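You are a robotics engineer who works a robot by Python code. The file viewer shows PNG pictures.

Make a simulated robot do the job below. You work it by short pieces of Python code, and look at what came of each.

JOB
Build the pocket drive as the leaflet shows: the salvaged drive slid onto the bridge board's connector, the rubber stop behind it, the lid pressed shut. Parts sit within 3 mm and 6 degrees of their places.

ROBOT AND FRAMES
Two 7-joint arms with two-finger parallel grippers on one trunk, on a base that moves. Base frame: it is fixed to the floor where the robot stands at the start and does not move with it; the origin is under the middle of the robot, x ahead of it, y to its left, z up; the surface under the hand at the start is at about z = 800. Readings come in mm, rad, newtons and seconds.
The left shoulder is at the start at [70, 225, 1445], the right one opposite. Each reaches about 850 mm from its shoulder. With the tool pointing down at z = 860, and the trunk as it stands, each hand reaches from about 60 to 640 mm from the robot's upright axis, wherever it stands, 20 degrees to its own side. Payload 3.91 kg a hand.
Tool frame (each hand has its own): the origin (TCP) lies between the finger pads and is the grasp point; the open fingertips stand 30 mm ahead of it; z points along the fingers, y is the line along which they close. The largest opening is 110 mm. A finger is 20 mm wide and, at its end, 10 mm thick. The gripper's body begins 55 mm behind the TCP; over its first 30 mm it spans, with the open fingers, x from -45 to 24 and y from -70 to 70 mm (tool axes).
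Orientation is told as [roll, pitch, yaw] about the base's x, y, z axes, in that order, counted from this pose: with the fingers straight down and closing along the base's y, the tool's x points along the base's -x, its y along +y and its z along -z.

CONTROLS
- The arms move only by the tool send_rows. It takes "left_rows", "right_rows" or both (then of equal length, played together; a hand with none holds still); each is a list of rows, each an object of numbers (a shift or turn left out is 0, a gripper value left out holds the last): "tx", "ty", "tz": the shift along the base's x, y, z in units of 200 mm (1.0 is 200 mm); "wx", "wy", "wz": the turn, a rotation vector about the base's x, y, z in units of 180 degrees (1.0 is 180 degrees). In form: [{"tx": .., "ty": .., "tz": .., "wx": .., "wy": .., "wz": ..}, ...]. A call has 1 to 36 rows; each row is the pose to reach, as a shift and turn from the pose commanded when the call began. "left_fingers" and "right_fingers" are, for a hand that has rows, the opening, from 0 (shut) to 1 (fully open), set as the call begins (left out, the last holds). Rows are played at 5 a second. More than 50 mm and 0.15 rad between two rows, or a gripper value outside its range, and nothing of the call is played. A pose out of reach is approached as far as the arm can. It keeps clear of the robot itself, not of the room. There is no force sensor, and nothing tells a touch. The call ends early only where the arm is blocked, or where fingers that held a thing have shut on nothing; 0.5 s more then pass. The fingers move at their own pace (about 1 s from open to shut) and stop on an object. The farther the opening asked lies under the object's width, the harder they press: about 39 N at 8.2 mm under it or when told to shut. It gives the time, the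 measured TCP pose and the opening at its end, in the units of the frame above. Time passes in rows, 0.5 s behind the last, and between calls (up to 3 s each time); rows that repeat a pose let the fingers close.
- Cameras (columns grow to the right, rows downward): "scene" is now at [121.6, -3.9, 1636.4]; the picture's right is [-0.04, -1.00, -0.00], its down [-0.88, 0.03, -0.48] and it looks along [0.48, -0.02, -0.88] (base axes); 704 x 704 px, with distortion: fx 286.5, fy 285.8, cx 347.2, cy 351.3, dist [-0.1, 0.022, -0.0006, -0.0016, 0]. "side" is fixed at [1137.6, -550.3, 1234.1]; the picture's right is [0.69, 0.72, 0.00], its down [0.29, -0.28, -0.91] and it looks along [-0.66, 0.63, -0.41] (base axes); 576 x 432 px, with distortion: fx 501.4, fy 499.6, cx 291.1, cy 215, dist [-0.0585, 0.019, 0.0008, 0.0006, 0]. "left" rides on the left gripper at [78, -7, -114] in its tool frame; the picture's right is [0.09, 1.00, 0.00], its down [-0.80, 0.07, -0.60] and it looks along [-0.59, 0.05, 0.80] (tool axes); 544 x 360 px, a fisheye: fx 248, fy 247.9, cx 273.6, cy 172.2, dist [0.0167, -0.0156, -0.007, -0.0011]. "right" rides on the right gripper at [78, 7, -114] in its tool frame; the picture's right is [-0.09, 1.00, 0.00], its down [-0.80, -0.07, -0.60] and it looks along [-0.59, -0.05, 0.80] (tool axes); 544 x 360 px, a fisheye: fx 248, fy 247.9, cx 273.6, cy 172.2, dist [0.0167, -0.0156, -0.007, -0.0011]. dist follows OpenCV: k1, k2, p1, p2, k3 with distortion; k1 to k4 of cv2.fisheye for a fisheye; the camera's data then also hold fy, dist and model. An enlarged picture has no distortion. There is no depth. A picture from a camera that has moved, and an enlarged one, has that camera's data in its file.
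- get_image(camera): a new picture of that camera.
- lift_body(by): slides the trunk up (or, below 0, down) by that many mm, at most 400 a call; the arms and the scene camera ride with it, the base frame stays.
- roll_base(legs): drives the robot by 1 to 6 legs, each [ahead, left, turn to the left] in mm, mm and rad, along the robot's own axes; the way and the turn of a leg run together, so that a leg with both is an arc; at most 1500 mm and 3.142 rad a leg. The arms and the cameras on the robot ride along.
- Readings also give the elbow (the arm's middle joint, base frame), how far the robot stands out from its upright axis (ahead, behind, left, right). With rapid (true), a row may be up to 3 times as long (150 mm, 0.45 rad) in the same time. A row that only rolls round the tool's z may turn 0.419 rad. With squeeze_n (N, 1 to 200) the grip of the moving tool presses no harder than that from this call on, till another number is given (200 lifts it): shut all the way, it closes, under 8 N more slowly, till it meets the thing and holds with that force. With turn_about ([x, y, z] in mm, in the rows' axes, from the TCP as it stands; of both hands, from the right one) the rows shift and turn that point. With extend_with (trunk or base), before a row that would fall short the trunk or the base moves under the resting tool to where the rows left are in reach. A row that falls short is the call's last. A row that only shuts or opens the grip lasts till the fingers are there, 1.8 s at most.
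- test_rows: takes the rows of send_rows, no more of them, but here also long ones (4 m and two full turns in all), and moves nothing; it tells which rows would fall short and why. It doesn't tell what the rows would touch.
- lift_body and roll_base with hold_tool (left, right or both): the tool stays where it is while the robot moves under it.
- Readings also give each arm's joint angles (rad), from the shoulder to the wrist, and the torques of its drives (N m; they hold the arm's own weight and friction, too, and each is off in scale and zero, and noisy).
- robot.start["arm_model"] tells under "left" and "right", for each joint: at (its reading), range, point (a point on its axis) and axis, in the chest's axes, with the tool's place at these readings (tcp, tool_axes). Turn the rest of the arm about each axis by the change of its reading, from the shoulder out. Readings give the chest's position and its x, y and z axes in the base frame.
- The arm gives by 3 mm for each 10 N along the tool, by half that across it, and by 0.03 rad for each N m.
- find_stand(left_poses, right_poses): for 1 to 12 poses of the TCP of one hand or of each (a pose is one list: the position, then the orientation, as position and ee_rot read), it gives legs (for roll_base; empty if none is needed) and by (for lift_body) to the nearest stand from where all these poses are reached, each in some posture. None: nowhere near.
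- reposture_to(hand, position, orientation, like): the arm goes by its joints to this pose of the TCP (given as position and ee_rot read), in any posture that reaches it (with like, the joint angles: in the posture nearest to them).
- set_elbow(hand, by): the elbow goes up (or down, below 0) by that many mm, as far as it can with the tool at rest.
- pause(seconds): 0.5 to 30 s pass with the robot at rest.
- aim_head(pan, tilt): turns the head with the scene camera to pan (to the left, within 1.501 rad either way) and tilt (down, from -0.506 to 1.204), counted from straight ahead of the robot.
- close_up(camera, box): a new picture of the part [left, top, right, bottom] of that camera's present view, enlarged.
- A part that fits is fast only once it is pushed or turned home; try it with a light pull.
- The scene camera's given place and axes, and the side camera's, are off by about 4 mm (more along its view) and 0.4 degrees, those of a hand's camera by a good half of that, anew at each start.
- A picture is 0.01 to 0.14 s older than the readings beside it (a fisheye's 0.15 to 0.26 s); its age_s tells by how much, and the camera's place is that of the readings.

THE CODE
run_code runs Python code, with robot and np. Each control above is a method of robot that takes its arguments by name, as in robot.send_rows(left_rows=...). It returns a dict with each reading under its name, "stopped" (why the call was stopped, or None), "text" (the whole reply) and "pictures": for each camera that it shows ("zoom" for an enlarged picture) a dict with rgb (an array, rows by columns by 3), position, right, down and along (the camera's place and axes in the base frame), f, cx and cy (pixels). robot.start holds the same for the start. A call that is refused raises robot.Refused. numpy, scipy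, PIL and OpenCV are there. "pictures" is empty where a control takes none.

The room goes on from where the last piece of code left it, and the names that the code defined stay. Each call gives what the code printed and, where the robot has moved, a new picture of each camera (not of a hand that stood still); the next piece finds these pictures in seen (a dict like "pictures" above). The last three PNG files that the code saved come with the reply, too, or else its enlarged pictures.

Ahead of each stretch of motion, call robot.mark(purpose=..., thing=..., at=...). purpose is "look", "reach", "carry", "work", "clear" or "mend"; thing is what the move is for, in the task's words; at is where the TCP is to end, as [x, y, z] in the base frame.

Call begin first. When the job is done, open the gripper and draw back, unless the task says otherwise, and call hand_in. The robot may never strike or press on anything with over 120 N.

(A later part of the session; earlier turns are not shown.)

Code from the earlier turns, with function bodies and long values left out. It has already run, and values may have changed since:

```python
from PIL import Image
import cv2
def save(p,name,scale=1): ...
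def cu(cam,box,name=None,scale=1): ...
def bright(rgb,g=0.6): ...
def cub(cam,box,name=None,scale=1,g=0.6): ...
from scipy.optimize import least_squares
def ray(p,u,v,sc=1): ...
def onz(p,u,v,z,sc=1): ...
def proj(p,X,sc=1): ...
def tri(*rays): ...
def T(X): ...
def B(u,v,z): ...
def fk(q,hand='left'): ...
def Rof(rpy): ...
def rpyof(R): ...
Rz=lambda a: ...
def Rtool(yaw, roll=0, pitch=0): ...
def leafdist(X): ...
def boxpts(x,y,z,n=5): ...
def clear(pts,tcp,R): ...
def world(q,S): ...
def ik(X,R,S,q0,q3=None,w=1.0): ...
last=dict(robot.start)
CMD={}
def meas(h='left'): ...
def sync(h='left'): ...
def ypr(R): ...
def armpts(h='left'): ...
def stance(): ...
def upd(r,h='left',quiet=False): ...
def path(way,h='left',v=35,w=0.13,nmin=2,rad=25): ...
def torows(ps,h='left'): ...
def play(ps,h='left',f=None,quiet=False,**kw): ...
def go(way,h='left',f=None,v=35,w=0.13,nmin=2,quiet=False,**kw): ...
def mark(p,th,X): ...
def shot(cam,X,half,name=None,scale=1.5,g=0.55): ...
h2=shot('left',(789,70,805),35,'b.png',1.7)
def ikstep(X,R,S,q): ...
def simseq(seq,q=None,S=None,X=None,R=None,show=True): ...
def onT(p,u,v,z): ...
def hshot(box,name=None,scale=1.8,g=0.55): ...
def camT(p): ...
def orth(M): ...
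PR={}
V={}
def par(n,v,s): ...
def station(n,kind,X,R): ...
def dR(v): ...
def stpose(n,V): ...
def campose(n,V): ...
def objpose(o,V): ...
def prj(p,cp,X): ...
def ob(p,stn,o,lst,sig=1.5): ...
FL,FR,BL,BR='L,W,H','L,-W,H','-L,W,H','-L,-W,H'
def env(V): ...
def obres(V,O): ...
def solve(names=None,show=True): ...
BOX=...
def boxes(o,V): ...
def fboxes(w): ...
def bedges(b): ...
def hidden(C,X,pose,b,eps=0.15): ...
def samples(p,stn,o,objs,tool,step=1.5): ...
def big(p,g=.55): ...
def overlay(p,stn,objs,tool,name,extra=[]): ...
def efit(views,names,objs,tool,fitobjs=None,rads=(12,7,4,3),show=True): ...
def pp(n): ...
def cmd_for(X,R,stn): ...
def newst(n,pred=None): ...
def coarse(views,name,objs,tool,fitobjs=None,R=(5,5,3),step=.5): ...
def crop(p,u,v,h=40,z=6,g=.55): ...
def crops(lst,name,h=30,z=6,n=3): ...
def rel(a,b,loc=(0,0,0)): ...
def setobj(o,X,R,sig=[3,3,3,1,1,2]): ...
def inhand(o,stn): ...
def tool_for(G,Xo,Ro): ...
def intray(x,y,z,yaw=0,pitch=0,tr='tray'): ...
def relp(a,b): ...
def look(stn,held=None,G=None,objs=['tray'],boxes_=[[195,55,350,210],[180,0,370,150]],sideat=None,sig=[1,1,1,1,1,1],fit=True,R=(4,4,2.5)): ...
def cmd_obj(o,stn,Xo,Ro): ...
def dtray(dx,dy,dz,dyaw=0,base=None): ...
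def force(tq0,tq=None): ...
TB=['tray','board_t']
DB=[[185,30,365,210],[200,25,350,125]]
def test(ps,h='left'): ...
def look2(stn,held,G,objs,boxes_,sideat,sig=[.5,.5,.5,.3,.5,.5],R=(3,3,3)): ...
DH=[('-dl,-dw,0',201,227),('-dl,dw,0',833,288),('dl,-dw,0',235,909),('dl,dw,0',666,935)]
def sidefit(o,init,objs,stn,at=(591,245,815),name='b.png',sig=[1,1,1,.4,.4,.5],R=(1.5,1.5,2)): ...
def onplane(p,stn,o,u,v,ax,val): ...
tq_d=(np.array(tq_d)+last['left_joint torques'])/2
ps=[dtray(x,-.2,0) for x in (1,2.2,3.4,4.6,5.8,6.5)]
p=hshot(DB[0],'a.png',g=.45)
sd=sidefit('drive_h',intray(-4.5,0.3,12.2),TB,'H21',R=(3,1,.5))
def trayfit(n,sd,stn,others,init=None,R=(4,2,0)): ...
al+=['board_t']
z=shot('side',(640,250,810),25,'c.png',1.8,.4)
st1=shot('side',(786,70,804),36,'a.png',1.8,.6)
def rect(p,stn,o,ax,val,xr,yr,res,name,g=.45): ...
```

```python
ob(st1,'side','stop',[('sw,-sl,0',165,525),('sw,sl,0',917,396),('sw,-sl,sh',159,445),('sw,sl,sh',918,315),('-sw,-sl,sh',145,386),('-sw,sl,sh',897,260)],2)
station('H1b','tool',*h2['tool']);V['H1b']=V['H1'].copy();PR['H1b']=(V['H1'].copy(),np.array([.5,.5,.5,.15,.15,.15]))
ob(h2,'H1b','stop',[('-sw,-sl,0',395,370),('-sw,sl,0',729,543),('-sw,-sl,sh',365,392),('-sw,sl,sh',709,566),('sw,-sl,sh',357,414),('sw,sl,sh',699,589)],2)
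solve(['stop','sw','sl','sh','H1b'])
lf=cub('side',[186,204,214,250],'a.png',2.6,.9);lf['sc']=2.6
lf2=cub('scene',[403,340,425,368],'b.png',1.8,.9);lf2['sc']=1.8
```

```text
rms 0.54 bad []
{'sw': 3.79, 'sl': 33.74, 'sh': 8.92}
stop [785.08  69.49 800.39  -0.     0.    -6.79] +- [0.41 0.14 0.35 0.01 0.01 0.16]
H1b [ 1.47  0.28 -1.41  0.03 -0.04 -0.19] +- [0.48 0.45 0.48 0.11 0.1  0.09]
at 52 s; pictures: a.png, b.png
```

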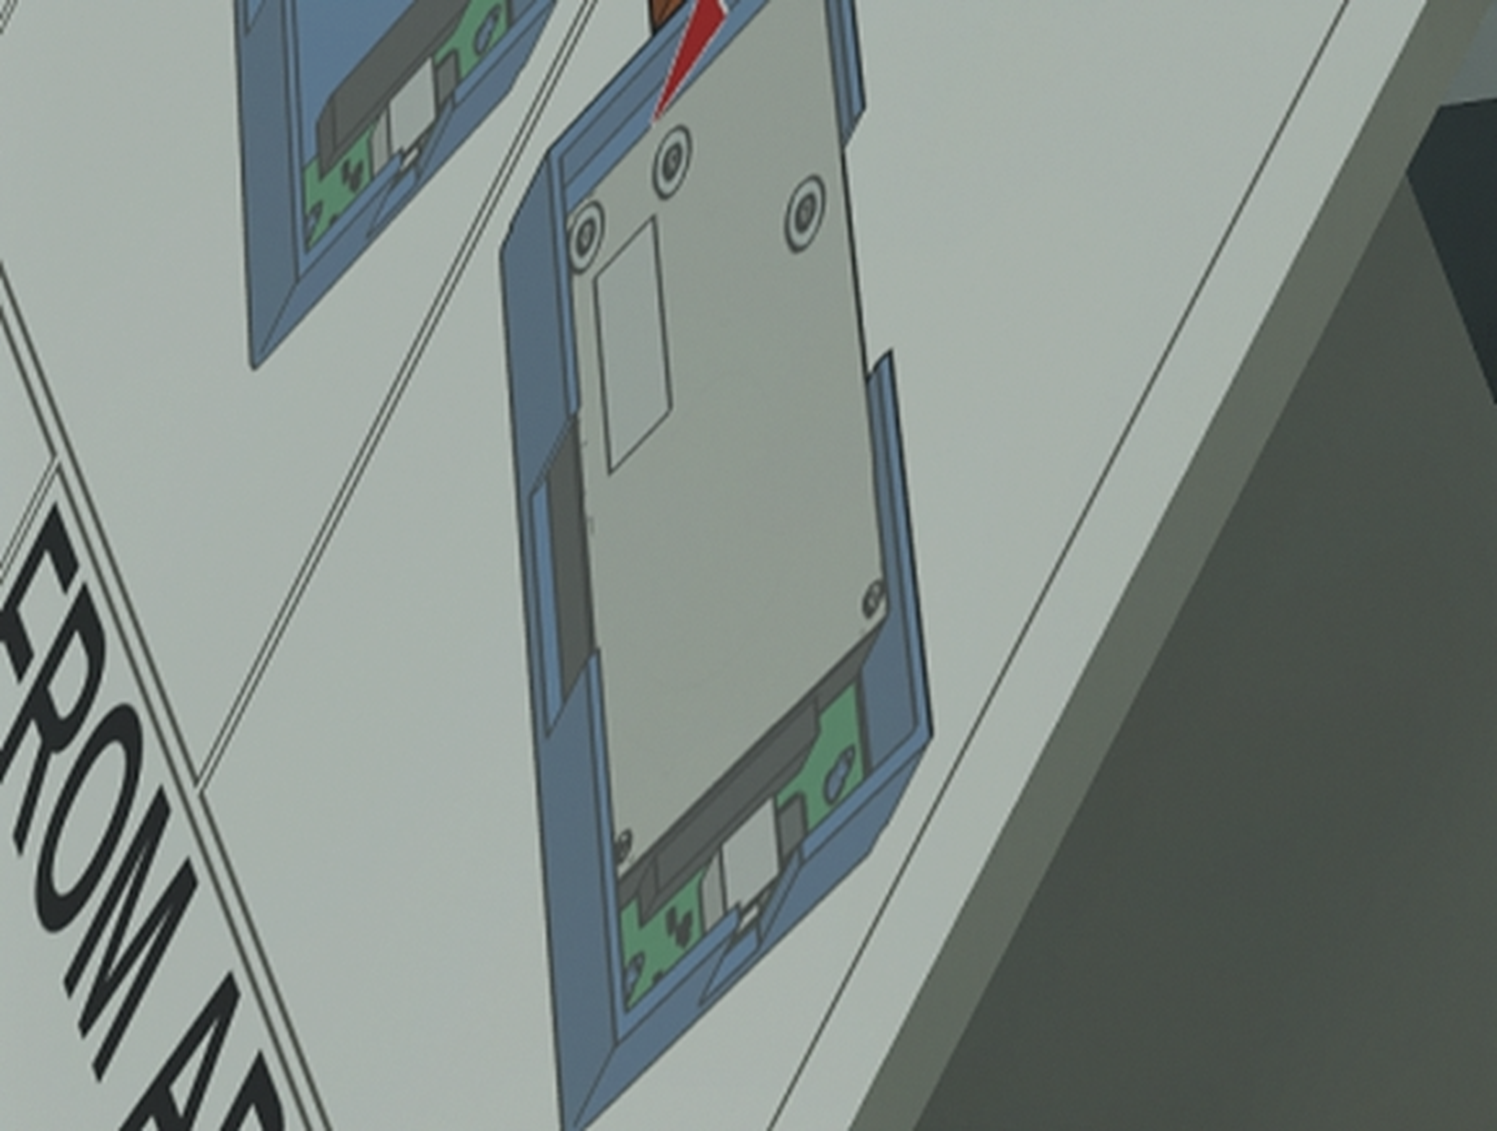

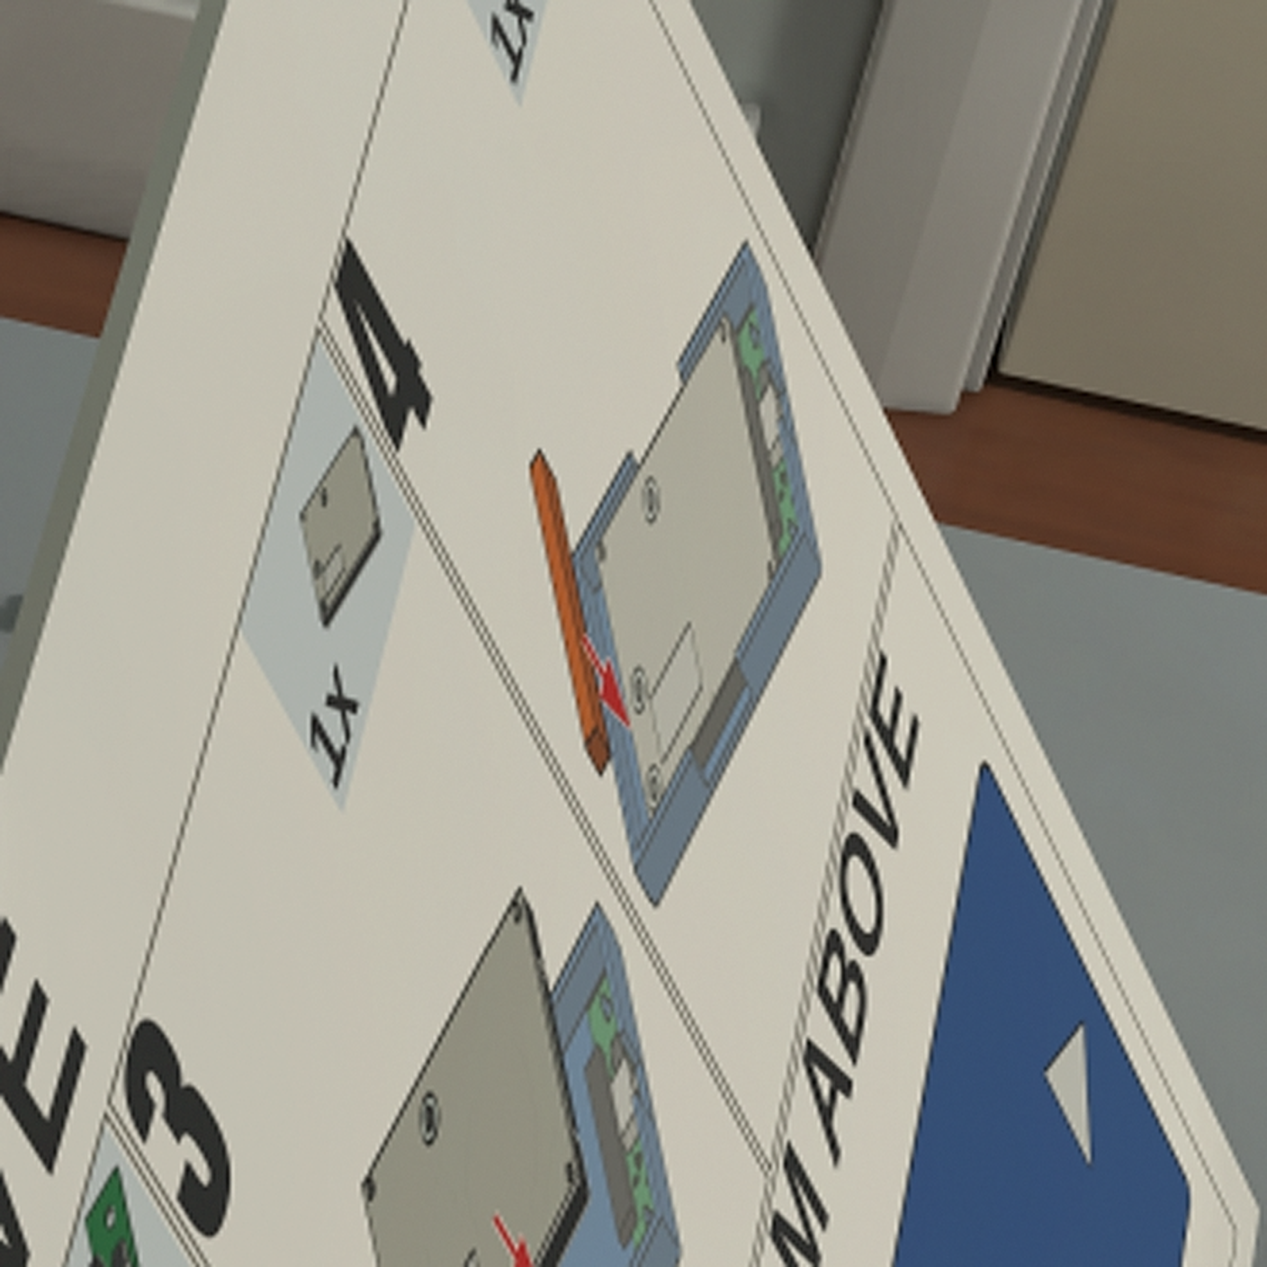

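```python
E=env(V)
LP=[(BR,549,151),(FL,933,738),(FR,615,1046),('L-t,W-t,H',917,724),('L-t,t-W,H',627,1013),('t-L,t-W,H',559,155),('g1,W,H',891,350),('g2,W,H',865,109),('g1,t-W,H',598,648),('g1,-W,F',549,738),('g2,-W,F',531,495),('L,-n,F',700,1003),('L-t,n,H',804,833),('px,py,pz',846,755)]
X3=np.array([eval(e,{},E) for e,_,_ in LP]);U=np.array([a[1:] for a in LP],float)
dl_=np.array([onplane(p,'H21','drive_21',u,v,2,0.1) for u,v in [(666,935),(647,919),(254,893),(255,293),(460,336),(678,576)]]);DU=np.array([(887,620),(873,598),(623,845),(586,236),(672,161),(804,213)])
def pj(Pm,X): h=np.c_[X,np.ones(len(X))]@Pm.T;return h[:,:2]/h[:,2:]
A0=np.linalg.lstsq(np.c_[X3,np.ones(len(X3))],U,rcond=None)[0].T
for dz in (12.0,12.3,12.6):
    def f(x):
        Pm=np.append(x[:11],1).reshape(3,4);return np.concatenate([(pj(Pm,X3)-U).ravel(),(pj(Pm,dl_+[x[11],x[12],dz])-DU).ravel()])
    s=least_squares(f,np.r_[A0.ravel(),0,0,0,-5,0],x_scale='jac');print(dz,s.x[11:],np.sqrt((s.fun**2).mean()))
Pm=np.append(s.x[:11],1).reshape(3,4)
def lfxy(u,v,z): return least_squares(lambda x:pj(Pm,np.array([[x[0],x[1],z]]))[0]-[u,v],[50,0]).x
print('conn top front y+',lfxy(819,728,9.05),'top at drive y+',lfxy(815,695,9.05),'y-',lfxy(657,886,9.05),lfxy(654,852,9.05),'usb rear',lfxy(774,797,10.4),lfxy(720,849,10.4))
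print([onplane(z,'side','tray_21',u,v,2,9.05) for u,v in [(722,374),(756,410),(286,486),(317,528)]])
```

```text
12.0 [-5.03 -0.14] 2.7206737544909507
12.3 [-4.87 -0.47] 2.7193104606911147
12.6 [-4.71 -0.81] 2.7182779709491056
conn top front y+ [48.98 19.57] top at drive y+ [44.3 19.4] y- [ 48.73 -20.82] [ 43.97 -20.89] usb rear [52.75  6.42] [52.6  -6.96]
[array([44.1 , 19.09,  9.05]), array([49.99, 18.8 ,  9.05]), array([ 44.82, -20.55,   9.05]), array([ 51.27, -21.21,   9.05])]
at 52 s; pictures: none, as the robot has not moved
```

```python
V['tray_0']=V['tray'].copy();home0=CMD['left']
ps=[dtray(0,0,-2.5),dtray(0,0,-5.5),dtray(.6,0,-6),dtray(1.6,0,-6),dtray(2.6,0,-6),dtray(3.6,0,-6)]
mark('work','salvaged drive',dtray(1.2,0,0)[0])
r=play(ps+[ps[-1]])
print('force',force(tq_d))
newst('H22');p2=hshot(DB[0],'a.png',g=.45);z2=shot('side',(640,250,810),25,'c.png',1.8,.4);sd2=shot('side',(591,245,815),48,None,1.8)
overlay(sd2,'side',['tray_21','drive_21'],'H22','b.png')
```

```text
t 53.0 stopped None TCP [590.8  245.83 833.6 ] yaw,roll,pitch [ 3.58 -0.18  0.1 ] w 69.0 err [-2.52 -0.21  7.7 ]
 q [ 0.25  0.17  0.43  1.22 -0.79 -1.5   0.75] tq [10.53  3.83  0.81  5.12  0.32  1.29 -0.17] elbow [ 251.03  266.97 1066.4 ] stance [   1.03   54.76  -20.54 1344.5 ]
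 clr {'up': (46, 124), 'el': (36, 114), 'fo': (26, 127), 'w': (22, 104), 'n': (80, 114), 'h': (51, 129)}
force [  8.43  -0.04 -15.91]
at 53 s; pictures: scene, side, a.png, c.png, b.png
```

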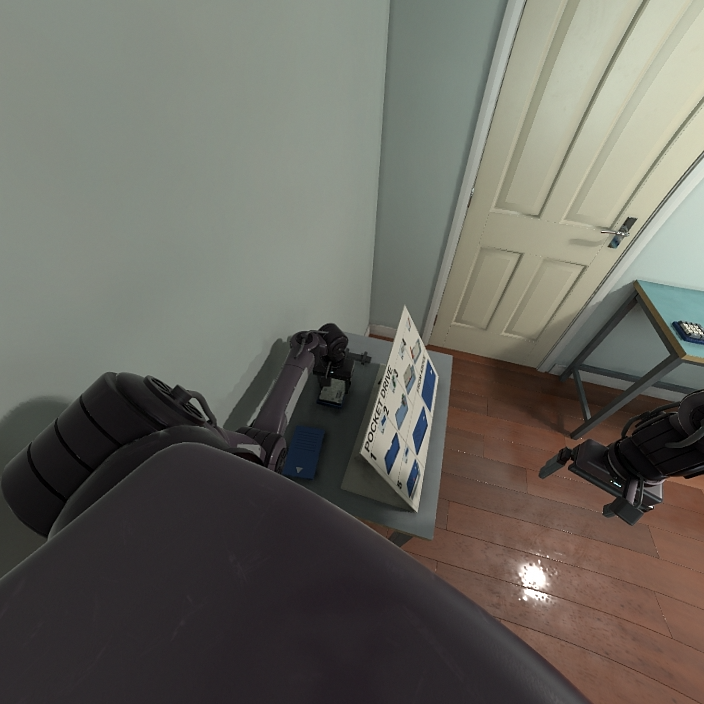

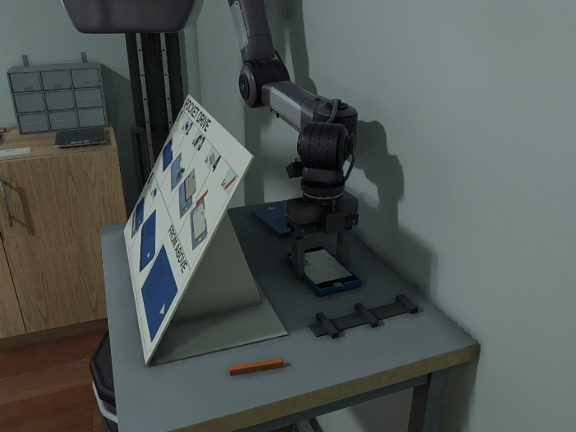

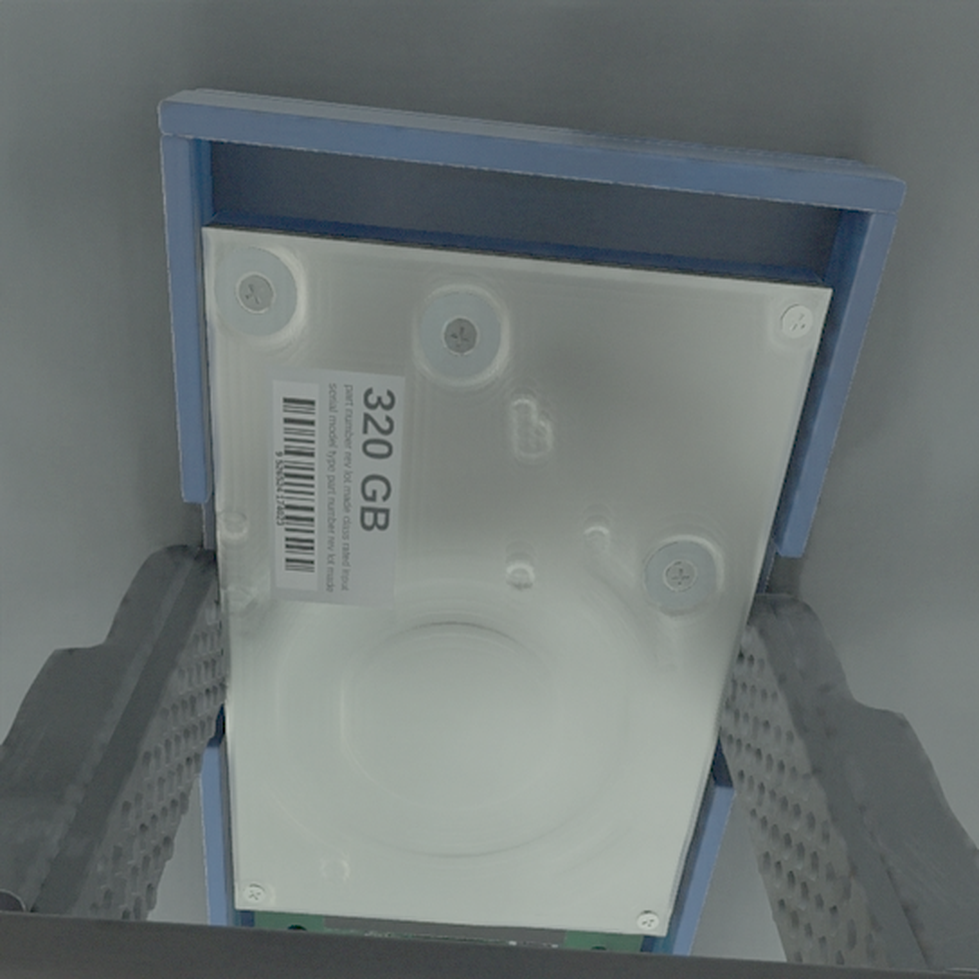

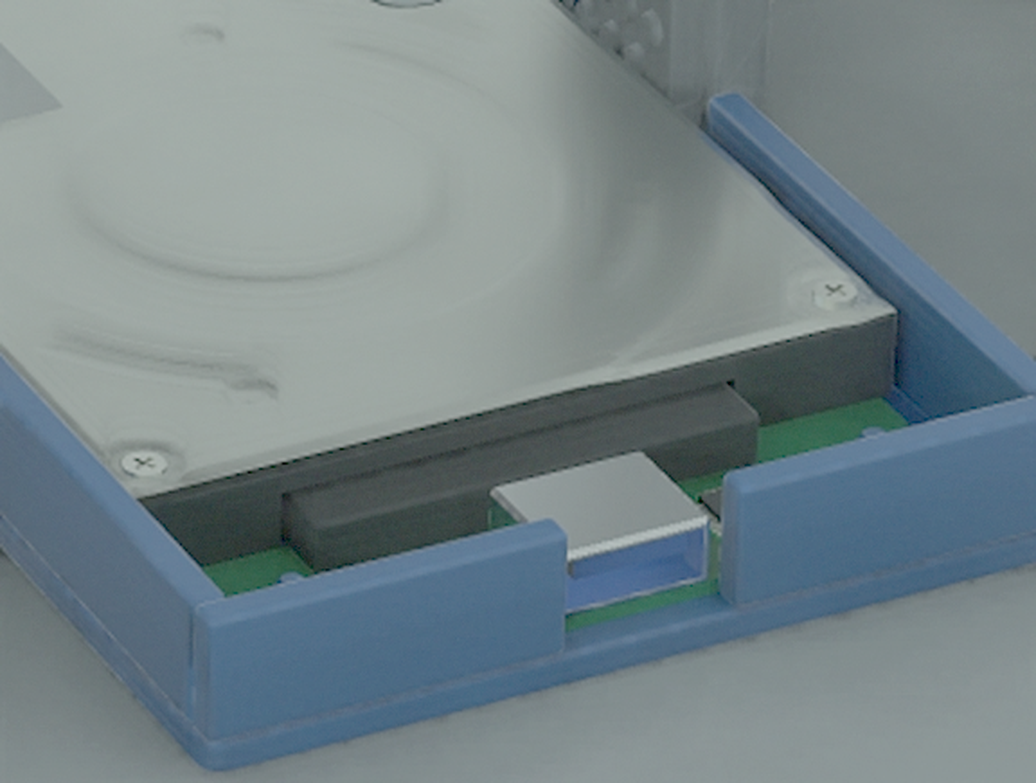

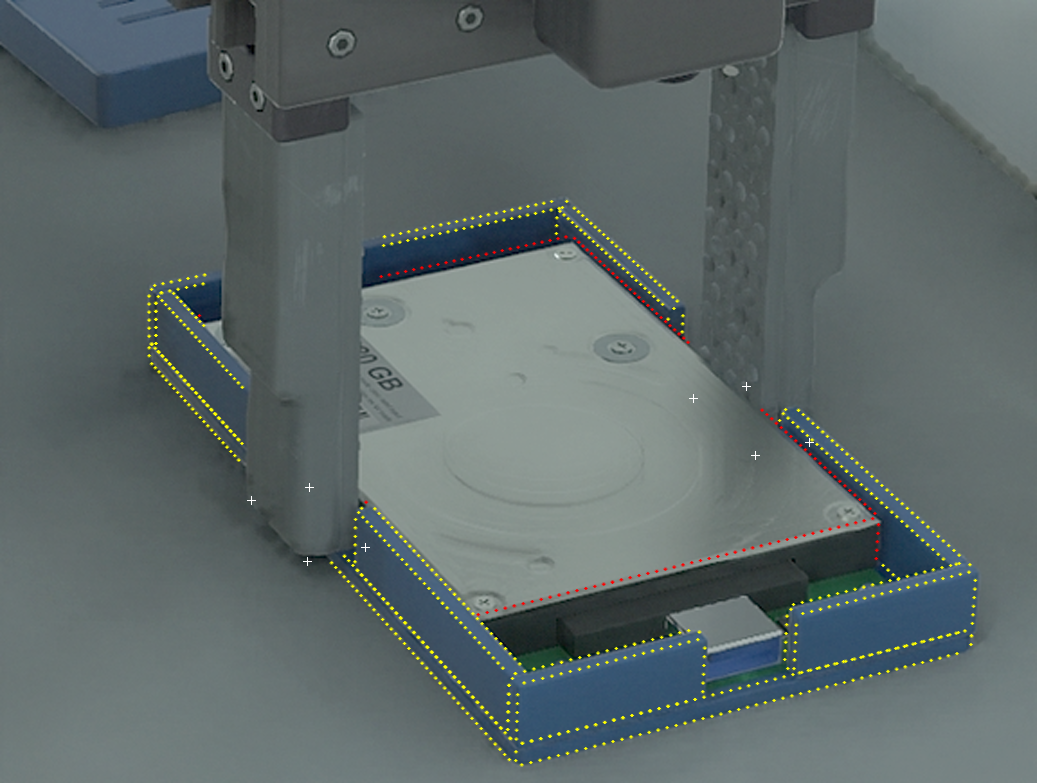

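```python
ps=[dtray(.3,0,-2),dtray(1.3,0,-3),dtray(2.4,0,-3)]
r=play(ps+[ps[-1]])
print('force',force(tq_d))
newst('H23');p3_=hshot(DB[0],'a.png',g=.45);z3=shot('side',(640,250,810),25,'c.png',1.8,.4)
def shift(pa,pb,u,v,h=30,s=25):
    a=cv2.cvtColor(big(pa),cv2.COLOR_RGB2GRAY).astype(np.float32);b=cv2.cvtColor(big(pb),cv2.COLOR_RGB2GRAY).astype(np.float32)
    m=cv2.matchTemplate(b[v-h-s:v+h+s,u-h-s:u+h+s],a[v-h:v+h,u-h:u+h],cv2.TM_CCOEFF_NORMED);m=cv2.resize(m,None,fx=5,fy=5,interpolation=cv2.INTER_CUBIC)
    j=np.unravel_index(m.argmax(),m.shape);return np.array([j[1]-2,j[0]-2])/5-s
def cmpz(za,zb): print('drive',shift(za,zb,835,290),shift(za,zb,143,463,22),'usb',shift(za,zb,620,465),'tray',shift(za,zb,215,745,12,20),shift(za,zb,730,105,20))
cmpz(z,z2);cmpz(z2,z3)
```

```text
t 53.9 stopped None TCP [590.89 245.87 833.5 ] yaw,roll,pitch [ 3.52 -0.01  0.23] w 69.0 err [-4.83 -0.32 10.6 ]
 q [ 0.26  0.18  0.42  1.2  -0.78 -1.5   0.75] tq [10.26  4.37  0.58  4.91  0.78  2.44 -0.07] elbow [ 252.75  267.8  1064.5 ] stance [  -3.19   52.67  -20.54 1344.1 ]
 clr {'up': (48, 122), 'el': (38, 112), 'fo': (29, 126), 'w': (25, 103), 'n': (82, 113), 'h': (52, 129)}
force [ 15.21   0.34 -22.55]
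drive [ 7.6 11.4] [ 8.4 10.2] usb [0.8 2.6] tray [1.4 1.8] [4.4 3.4]
drive [1.6 1.4] [-0.4 -0.4] usb [0.4 0.4] tray [-0.2 -0.2] [0.4 0.4]
at 54 s; pictures: scene, side, a.png, c.png
```

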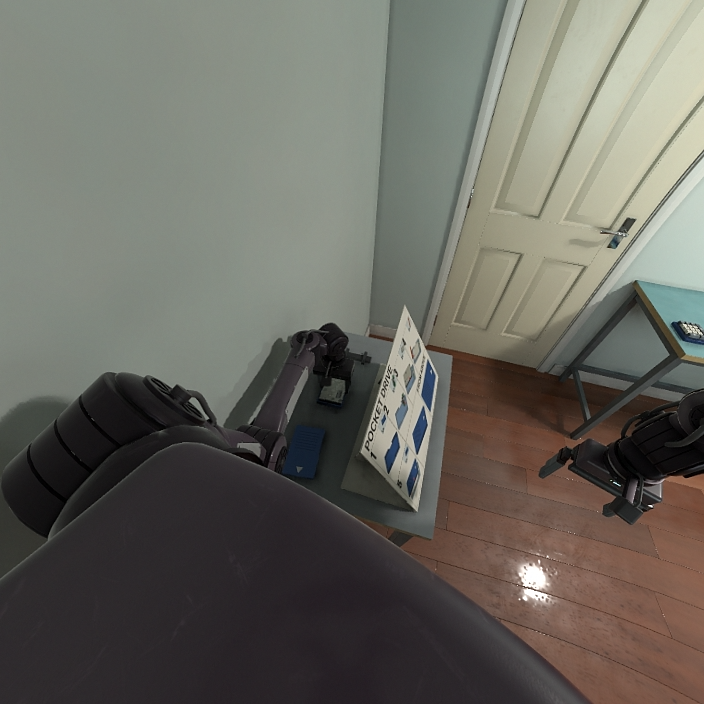

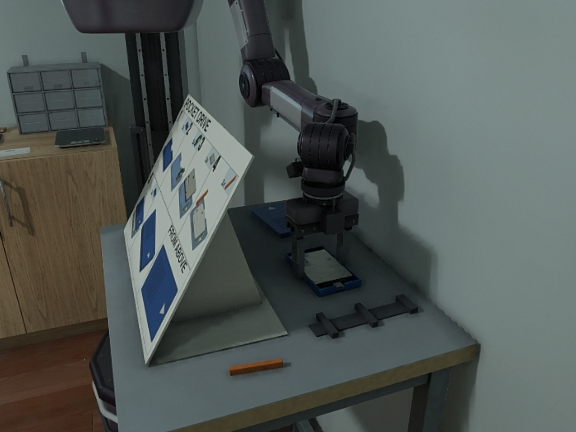

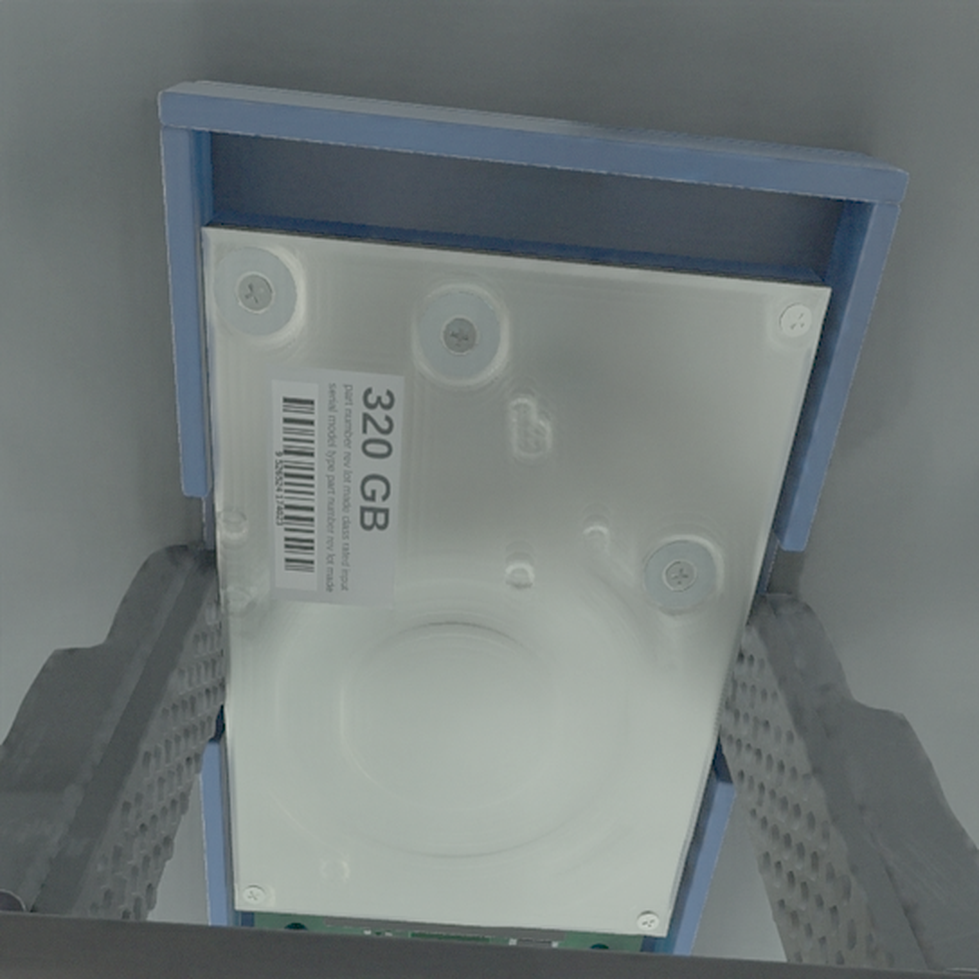

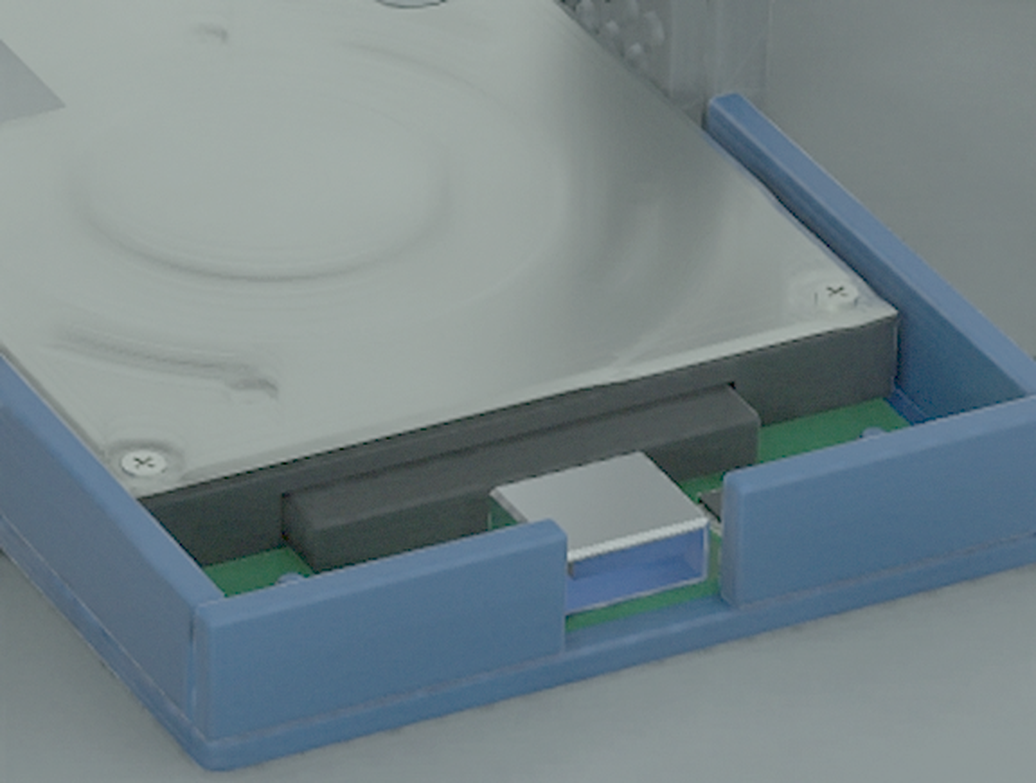

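```python
print(last['robot x, y, heading'])
ps=[dtray(3.6,0,-6.5,base=home0),dtray(2.0,0,-3,base=home0),dtray(1.4,0,0,base=home0),dtray(.4,0,.3,base=home0),dtray(-.8,0,.3,base=home0)]
mark('work','salvaged drive',ps[-1][0])
r=play(ps+[ps[-1]])
print('force',force(tq_d),last['robot x, y, heading'])
newst('H24');p4=hshot(DB[0],'a.png',g=.45);z4=shot('side',(640,250,810),25,'c.png',1.8,.4);cmpz(z3,z4)
```

```text
[24.0, 49.2, -0.756]
t 55.4 stopped None TCP [588.59 245.67 833.  ] yaw,roll,pitch [ 3.92 -0.07  0.22] w 69.0 err [-0.34 -0.12  0.8 ]
 q [ 0.23  0.16  0.44  1.25 -0.79 -1.51  0.75] tq [ 9.49  4.42  0.    7.23 -0.18 -0.29 -0.13] elbow [ 244.15  264.52 1062.7 ] stance [   5.49   55.77  -20.54 1343.1 ]
 clr {'up': (47, 123), 'el': (37, 113), 'fo': (27, 127), 'w': (23, 105), 'n': (80, 115), 'h': (52, 129)}
force [-1.37 -0.04 -3.35] [24.2, 49.1, -0.756]
drive [-13.4 -15.4] [ -9.8 -13.6] usb [-11.4 -14.8] tray [-0.4 -8.2] [-6.8 -8.4]
at 55 s; pictures: scene, right, side, a.png, c.png
```

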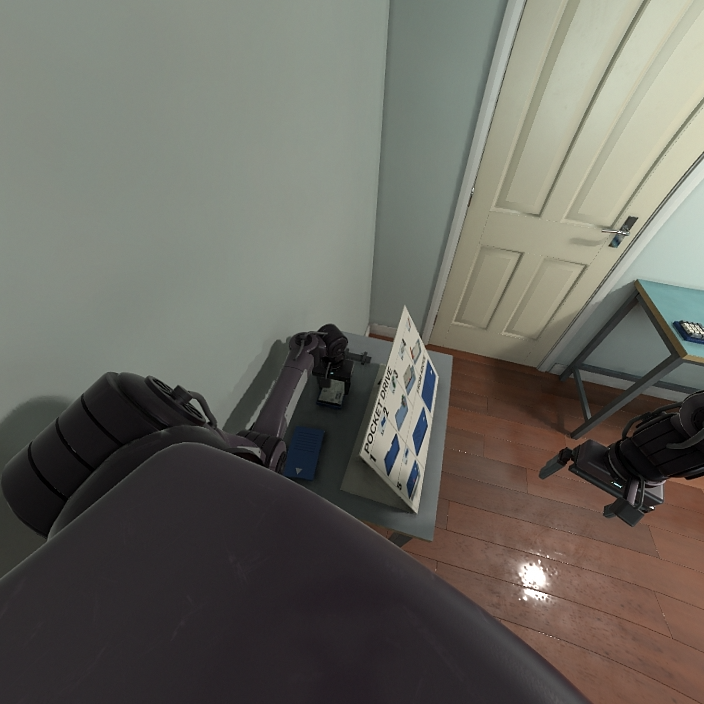

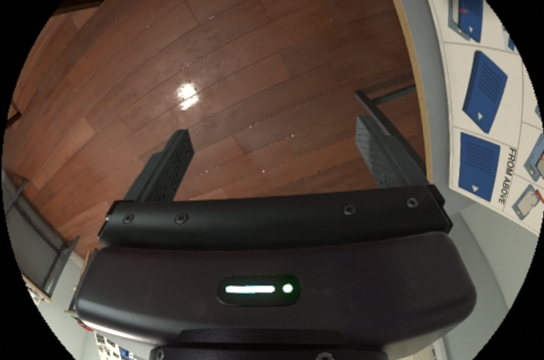

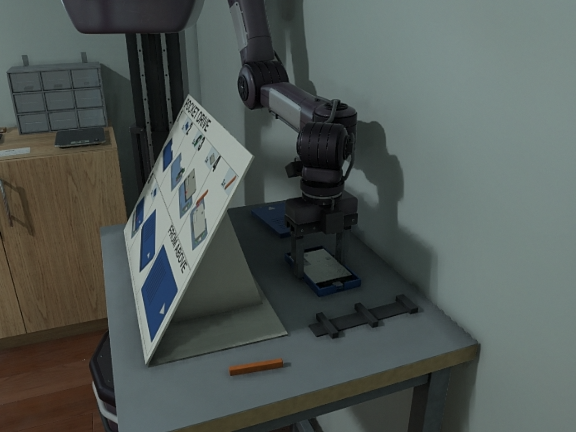

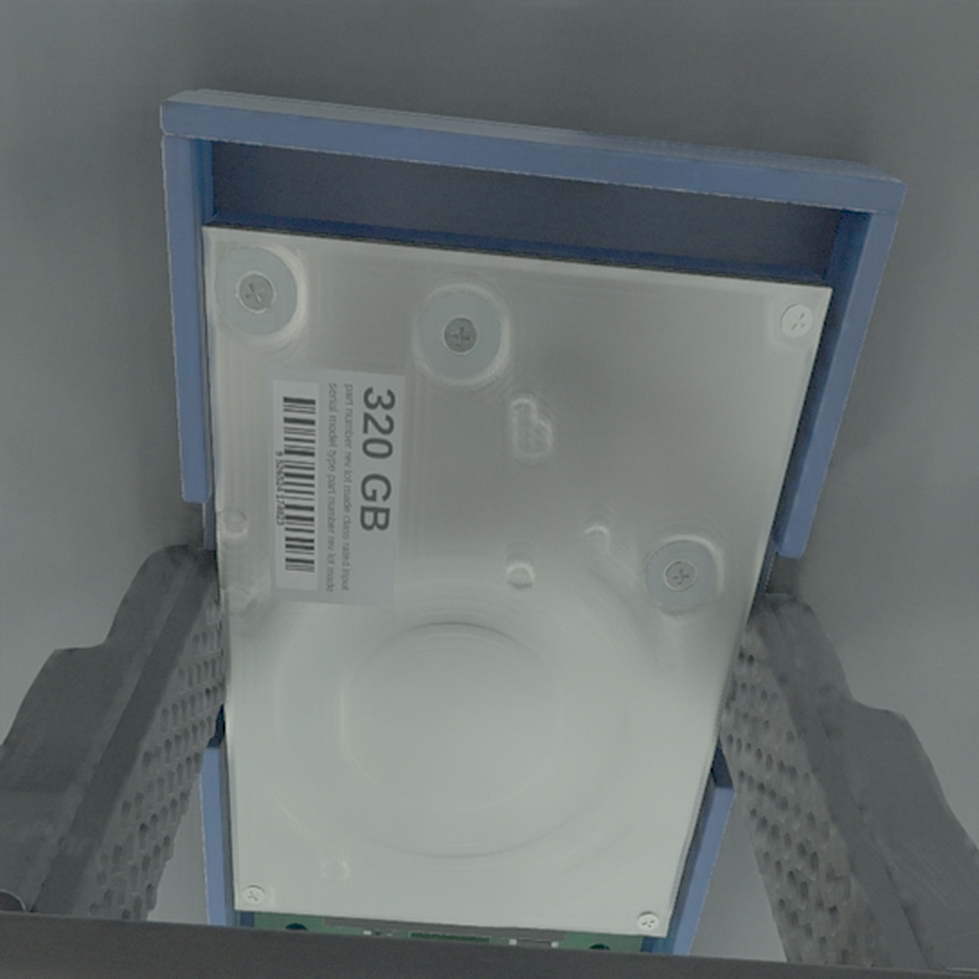

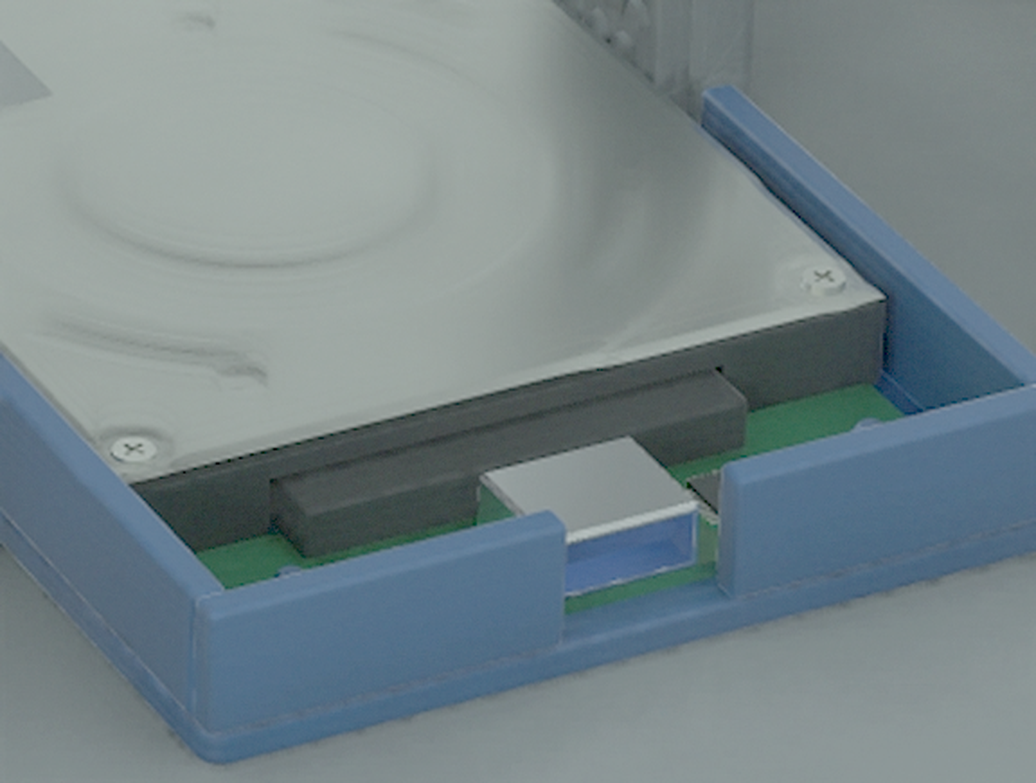

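```python
ps=[dtray(.8,0,-.8),dtray(1.7,0,-1.0),dtray(1.5,0,-.3)]
mark('work','salvaged drive',ps[-1][0])
r=play(ps,quiet=True)
ps=[dtray(0,0,.5),dtray(0,0,1),dtray(0,0,2),dtray(0,0,8),dtray(0,0,17),dtray(0,0,24)]
mark('clear','salvaged drive',ps[-1][0])
r=play(ps,f=82)
z5=shot('side',(640,250,810),25,'c.png',1.8,.4);cmpz(z3,z5)
u0,v0,hd,zc=stance()
Xs,Rs=objpose('stop',V);ys=V['stop'][5]
def stopgrip(s,tilt,pitch,depth=4):
    R=Rs@Rtool(90,-tilt,-pitch);tip=Xs+Rs@np.array([0,s,8.9-depth+10*np.sin(np.radians(tilt))]);return tip-30*R[:,2],R
for z2,du,dh,pitch in [(1150,0,0,5),(1220,14,-8,0),(1200,14,-5,2)]:
    Xg,Rg=stopgrip(24,11,pitch);S2=(u0+du,v0,hd+dh,z2);print(z2,du,dh,pitch,Xg)
    simseq([('mid',(690,215,885),Rtool(80,-5),None),('lift',None,None,S2),('pre',Xg+[-5,40,22],Rg,None),('pre',Xg+[0,0,12],Rg,None),('g',Xg,None,None),('up',Xg+[-3,20,22],None,None),('mid',(690,230,865),Rtool(88,-11),None),('lift',None,None,S2[:3]+(1345,)),('spl',(532,272,846),Rtool(93,-11),None),('lift',(500,260,880),Rtool(110),S2[:3]+(1445,)),('lid',(368,257,832),Rtool(185),None),('lid2',(480,250,865),Rtool(95),None),('lid3',(593,246,835),Rtool(3),None)])
```

```text
t 56.0 stopped None TCP [588.5  245.63 832.9 ] yaw,roll,pitch [ 3.69 -0.02  0.29] w 69.0 err [-1.93 -0.25  1.  ]
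t 58.3 stopped None TCP [591.07 245.19 856.5 ] yaw,roll,pitch [ 3.75  0.12 -0.11] w 82.3 err [ 0.64 -0.69  0.6 ]
 q [ 0.25  0.12  0.49  1.32 -0.82 -1.59  0.74] tq [11.58  5.28  0.32  8.09  0.03 -0.12 -0.13] elbow [ 246.36  253.3  1061.7 ] stance [   4.9    54.33  -20.54 1344.3 ]
 clr {'up': (60, 111), 'el': (50, 101), 'fo': (29, 115), 'w': (25, 98), 'n': (82, 108), 'h': (52, 117)}
drive [-14.4 -14.6] [-12.  -14.4] usb [-12.8 -14.8] tray [-0.4 -9.2] [-6.8 -9.4]
1150 0 0 5 [786.05  99.31 836.54]
mid 0.0 [ 0.57  0.15  0.38  0.95 -0.11 -1.54  1.47] [ 331.  229. 1107.] wall (32, 'w') leaf (39, 'h')
lift 9.5 [ 0.68  0.18  0.29  1.31  0.09 -1.99  1.34] [356. 226. 934.] wall (71, 'up') leaf (39, 'h')
pre 0.0 [ 1.02  0.14  0.31  0.7   0.01 -1.64  1.5 ] [ 411.  196. 1012.] wall (71, 'up') leaf (7, 'h')
pre 0.0 [ 1.09  0.11  0.27  0.56  0.03 -1.55  1.54] [ 416.  182. 1030.] wall (71, 'up') leaf (1, 'w')
g 0.0 [ 1.09  0.11  0.28  0.52  0.03 -1.52  1.53] [ 417.  183. 1030.] wall (71, 'up') leaf (1, 'w')
up 0.0 [ 1.05  0.12  0.29  0.66  0.02 -1.62  1.52] [ 413.  188. 1019.] wall (71, 'up') leaf (7, 'w')
mid 0.0 [ 0.68  0.13  0.45  1.3   0.02 -1.98  1.44] [353. 217. 932.] wall (53, 'w') leaf (0, 'h')
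lift 0.0 [ 0.6   0.14  0.52  0.86 -0.   -1.48  1.39] [ 337.  225. 1112.] wall (53, 'w') leaf (55, 'el')
spl 0.0 [ 0.13 -0.13  0.69  1.56 -0.03 -1.64  1.33] [ 189.  198. 1051.] wall (11, 'w') leaf (56, 'el')
lift 0.0 [-0.05 -0.05  0.4   1.48  0.22 -1.41  1.67] [ 150.  232. 1145.] wall (15, 'w') leaf (79, 'h')
lid 0.0 [-0.27 -0.38  0.52  1.64  0.47 -1.17  2.53] [  58.  167. 1168.] wall (36, 'h') leaf (53, 'fo')
lid2 0.0 [-0.13 -0.01  0.38  1.49 -0.18 -1.37  1.82] [ 132.  253. 1145.] wall (39, 'h') leaf (67, 'w')
lid3 0.0 [ 0.35  0.36  0.03  0.77 -0.7  -1.05  0.89] [ 293.  302. 1189.] wall (1, 'el') leaf (75, 'h')
1220 14 -8 0 [788.6   99.01 836.65]
mid 0.0 [ 0.57  0.15  0.38  0.95 -0.11 -1.54  1.47] [ 331.  229. 1107.] wall (32, 'w') leaf (39, 'h')
lift 0.0 [ 0.48  0.16  0.57  1.44 -0.12 -1.94  1.43] [348. 200. 967.] wall (72, 'up') leaf (39, 'h')
pre 0.0 [ 0.85  0.25  0.46  0.76 -0.05 -1.65  1.52] [ 427.  183. 1044.] wall (92, 'up') leaf (11, 'h')
pre 0.0 [ 0.92  0.22  0.4   0.64 -0.02 -1.57  1.55] [ 435.  169. 1058.] wall (92, 'up') leaf (0, 'w')
g 0.0 [ 0.92  0.23  0.4   0.59 -0.02 -1.53  1.55] [ 436.  171. 1060.] wall (92, 'up') leaf (0, 'w')
up 0.0 [ 0.88  0.23  0.43  0.72 -0.04 -1.63  1.54] [ 430.  176. 1050.] wall (92, 'up') leaf (5, 'el')
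mid 0.0 [ 0.49  0.14  0.69  1.39 -0.07 -1.9   1.43] [347. 193. 968.] wall (53, 'w') leaf (8, 'h')
lift 0.0 [ 0.44  0.14  0.72  1.1  -0.08 -1.57  1.41] [ 337.  203. 1086.] wall (53, 'w') leaf (34, 'el')
spl 0.0 [ 0.09 -0.19  0.94  1.67 -0.13 -1.65  1.32] [ 201.  167. 1050.] wall (11, 'w') leaf (31, 'el')
lift 0.0 [-0.15 -0.12  0.61  1.6   0.12 -1.41  1.68] [ 152.  211. 1147.] wall (15, 'w') leaf (65, 'fo')
lid 0.0 [-0.4  -0.39  0.66  1.72  0.11 -1.17  2.88] [  54.  175. 1179.] wall (36, 'h') leaf (55, 'fo')
lid2 0.0 [-0.25  0.    0.58  1.57 -0.59 -1.33  2.17] [ 143.  258. 1150.] wall (33, 'w') leaf (75, 'h')
lid3 0.0 [ 0.15  0.51  0.08  0.93 -0.91 -0.94  1.18] [ 309.  321. 1190.] wall (-19, 'el') leaf (75, 'h')
1200 14 -5 2 [787.58  99.13 836.63]
mid 0.0 [ 0.57  0.15  0.38  0.95 -0.11 -1.54  1.47] [ 331.  229. 1107.] wall (32, 'w') leaf (39, 'h')
lift 0.0 [ 0.53  0.15  0.49  1.42 -0.11 -1.97  1.45] [351. 206. 956.] wall (72, 'up') leaf (39, 'h')
pre 0.0 [ 0.88  0.2   0.42  0.79 -0.05 -1.66  1.53] [ 420.  187. 1028.] wall (84, 'up') leaf (9, 'h')
pre 0.0 [ 0.94  0.17  0.36  0.67 -0.02 -1.58  1.57] [ 427.  174. 1042.] wall (84, 'up') leaf (1, 'w')
g 0.0 [ 0.94  0.17  0.36  0.63 -0.02 -1.54  1.56] [ 427.  175. 1042.] wall (84, 'up') leaf (2, 'w')
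up 0.0 [ 0.9   0.18  0.39  0.75 -0.04 -1.63  1.55] [ 423.  180. 1033.] wall (84, 'up') leaf (7, 'w')
mid 0.0 [ 0.54  0.12  0.61  1.38 -0.07 -1.93  1.46] [349. 200. 955.] wall (53, 'w') leaf (6, 'h')
lift 0.0 [ 0.48  0.13  0.65  1.05 -0.08 -1.55  1.42] [ 336.  211. 1090.] wall (53, 'w') leaf (41, 'el')
spl 0.0 [ 0.09 -0.18  0.86  1.65 -0.12 -1.65  1.34] [ 197.  177. 1050.] wall (11, 'w') leaf (39, 'el')
lift 0.0 [-0.13 -0.1   0.53  1.57  0.12 -1.41  1.71] [ 150.  221. 1146.] wall (15, 'w') leaf (74, 'fo')
lid 0.0 [-0.38 -0.38  0.59  1.71  0.21 -1.18  2.8 ] [  53.  177. 1176.] wall (36, 'h') leaf (59, 'fo')
lid2 0.0 [-0.22  0.    0.5   1.56 -0.49 -1.34  2.09] [ 139.  259. 1149.] wall (39, 'h') leaf (75, 'h')
lid3 0.0 [ 0.21  0.47  0.04  0.9  -0.87 -0.97  1.12] [ 305.  318. 1188.] wall (-16, 'el') leaf (75, 'h')
at 58 s; pictures: scene, left, side, c.png
```

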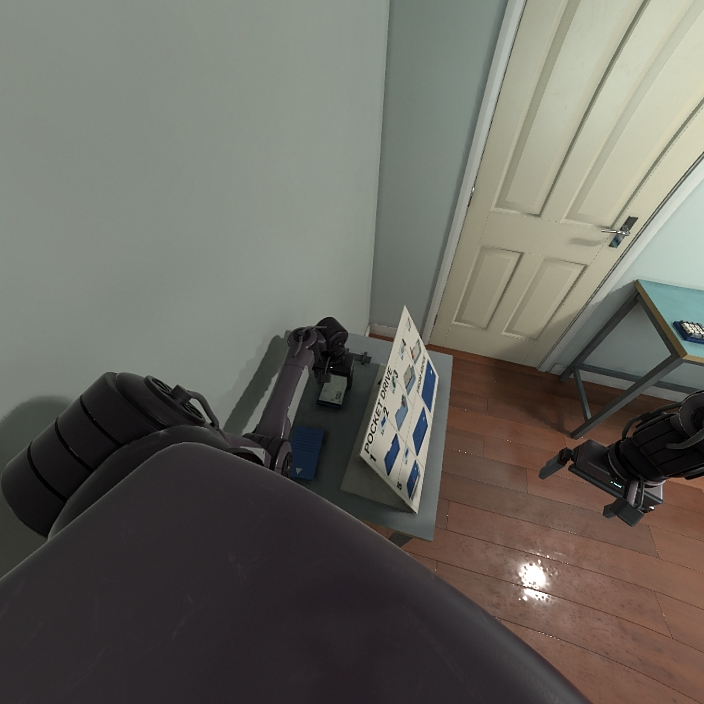

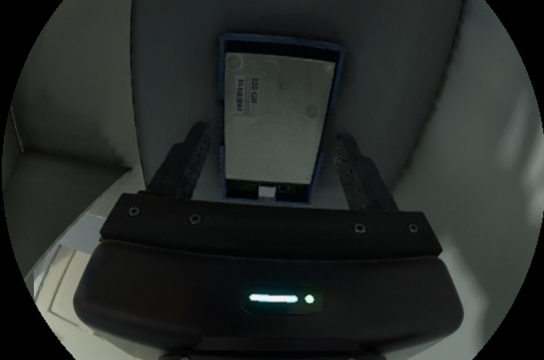

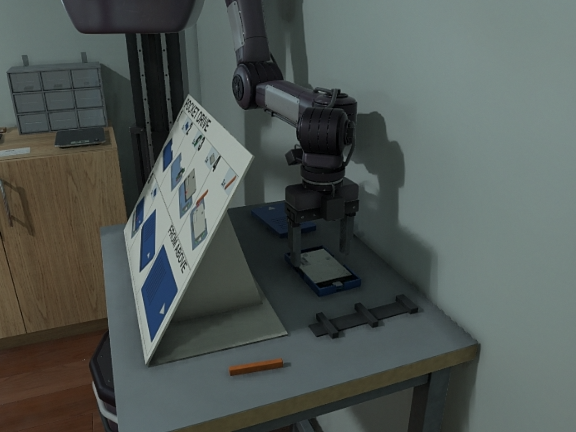

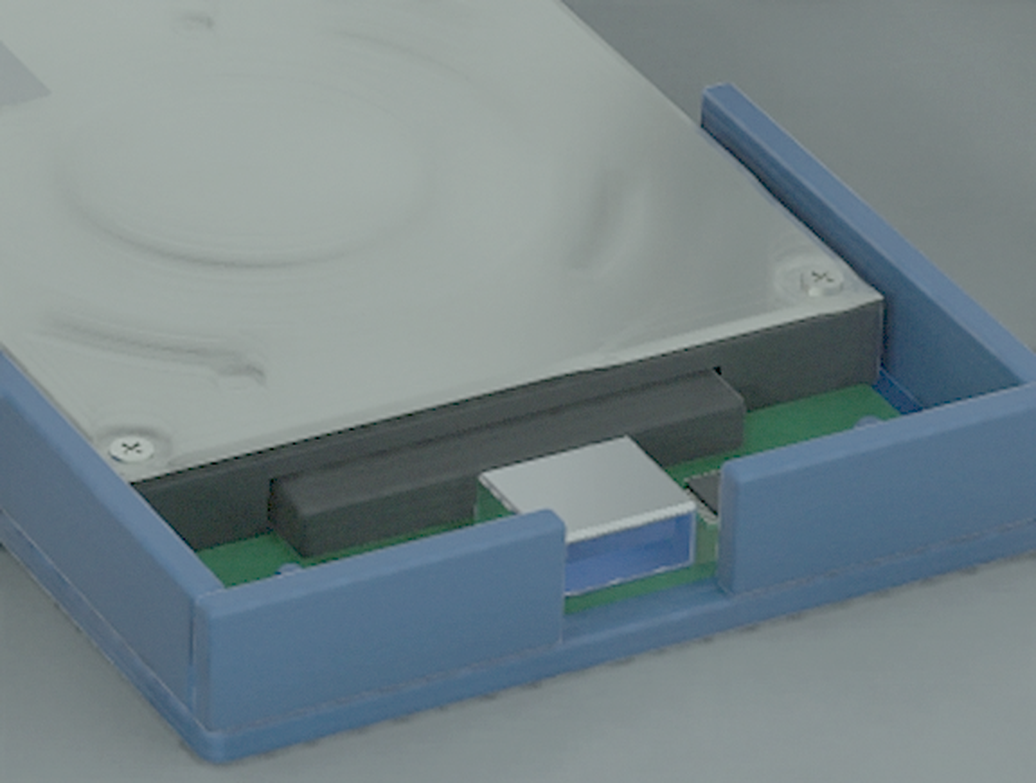

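```python
newst('H25');p5=hshot([200,25,360,210],'a.png',2,.45);p6=hshot([215,20,350,80],'b.png',2,.45);sd5=shot('side',(591,245,815),48,'c.png',1.8)
```

```text
at 58 s; pictures: a.png, b.png, c.png
```

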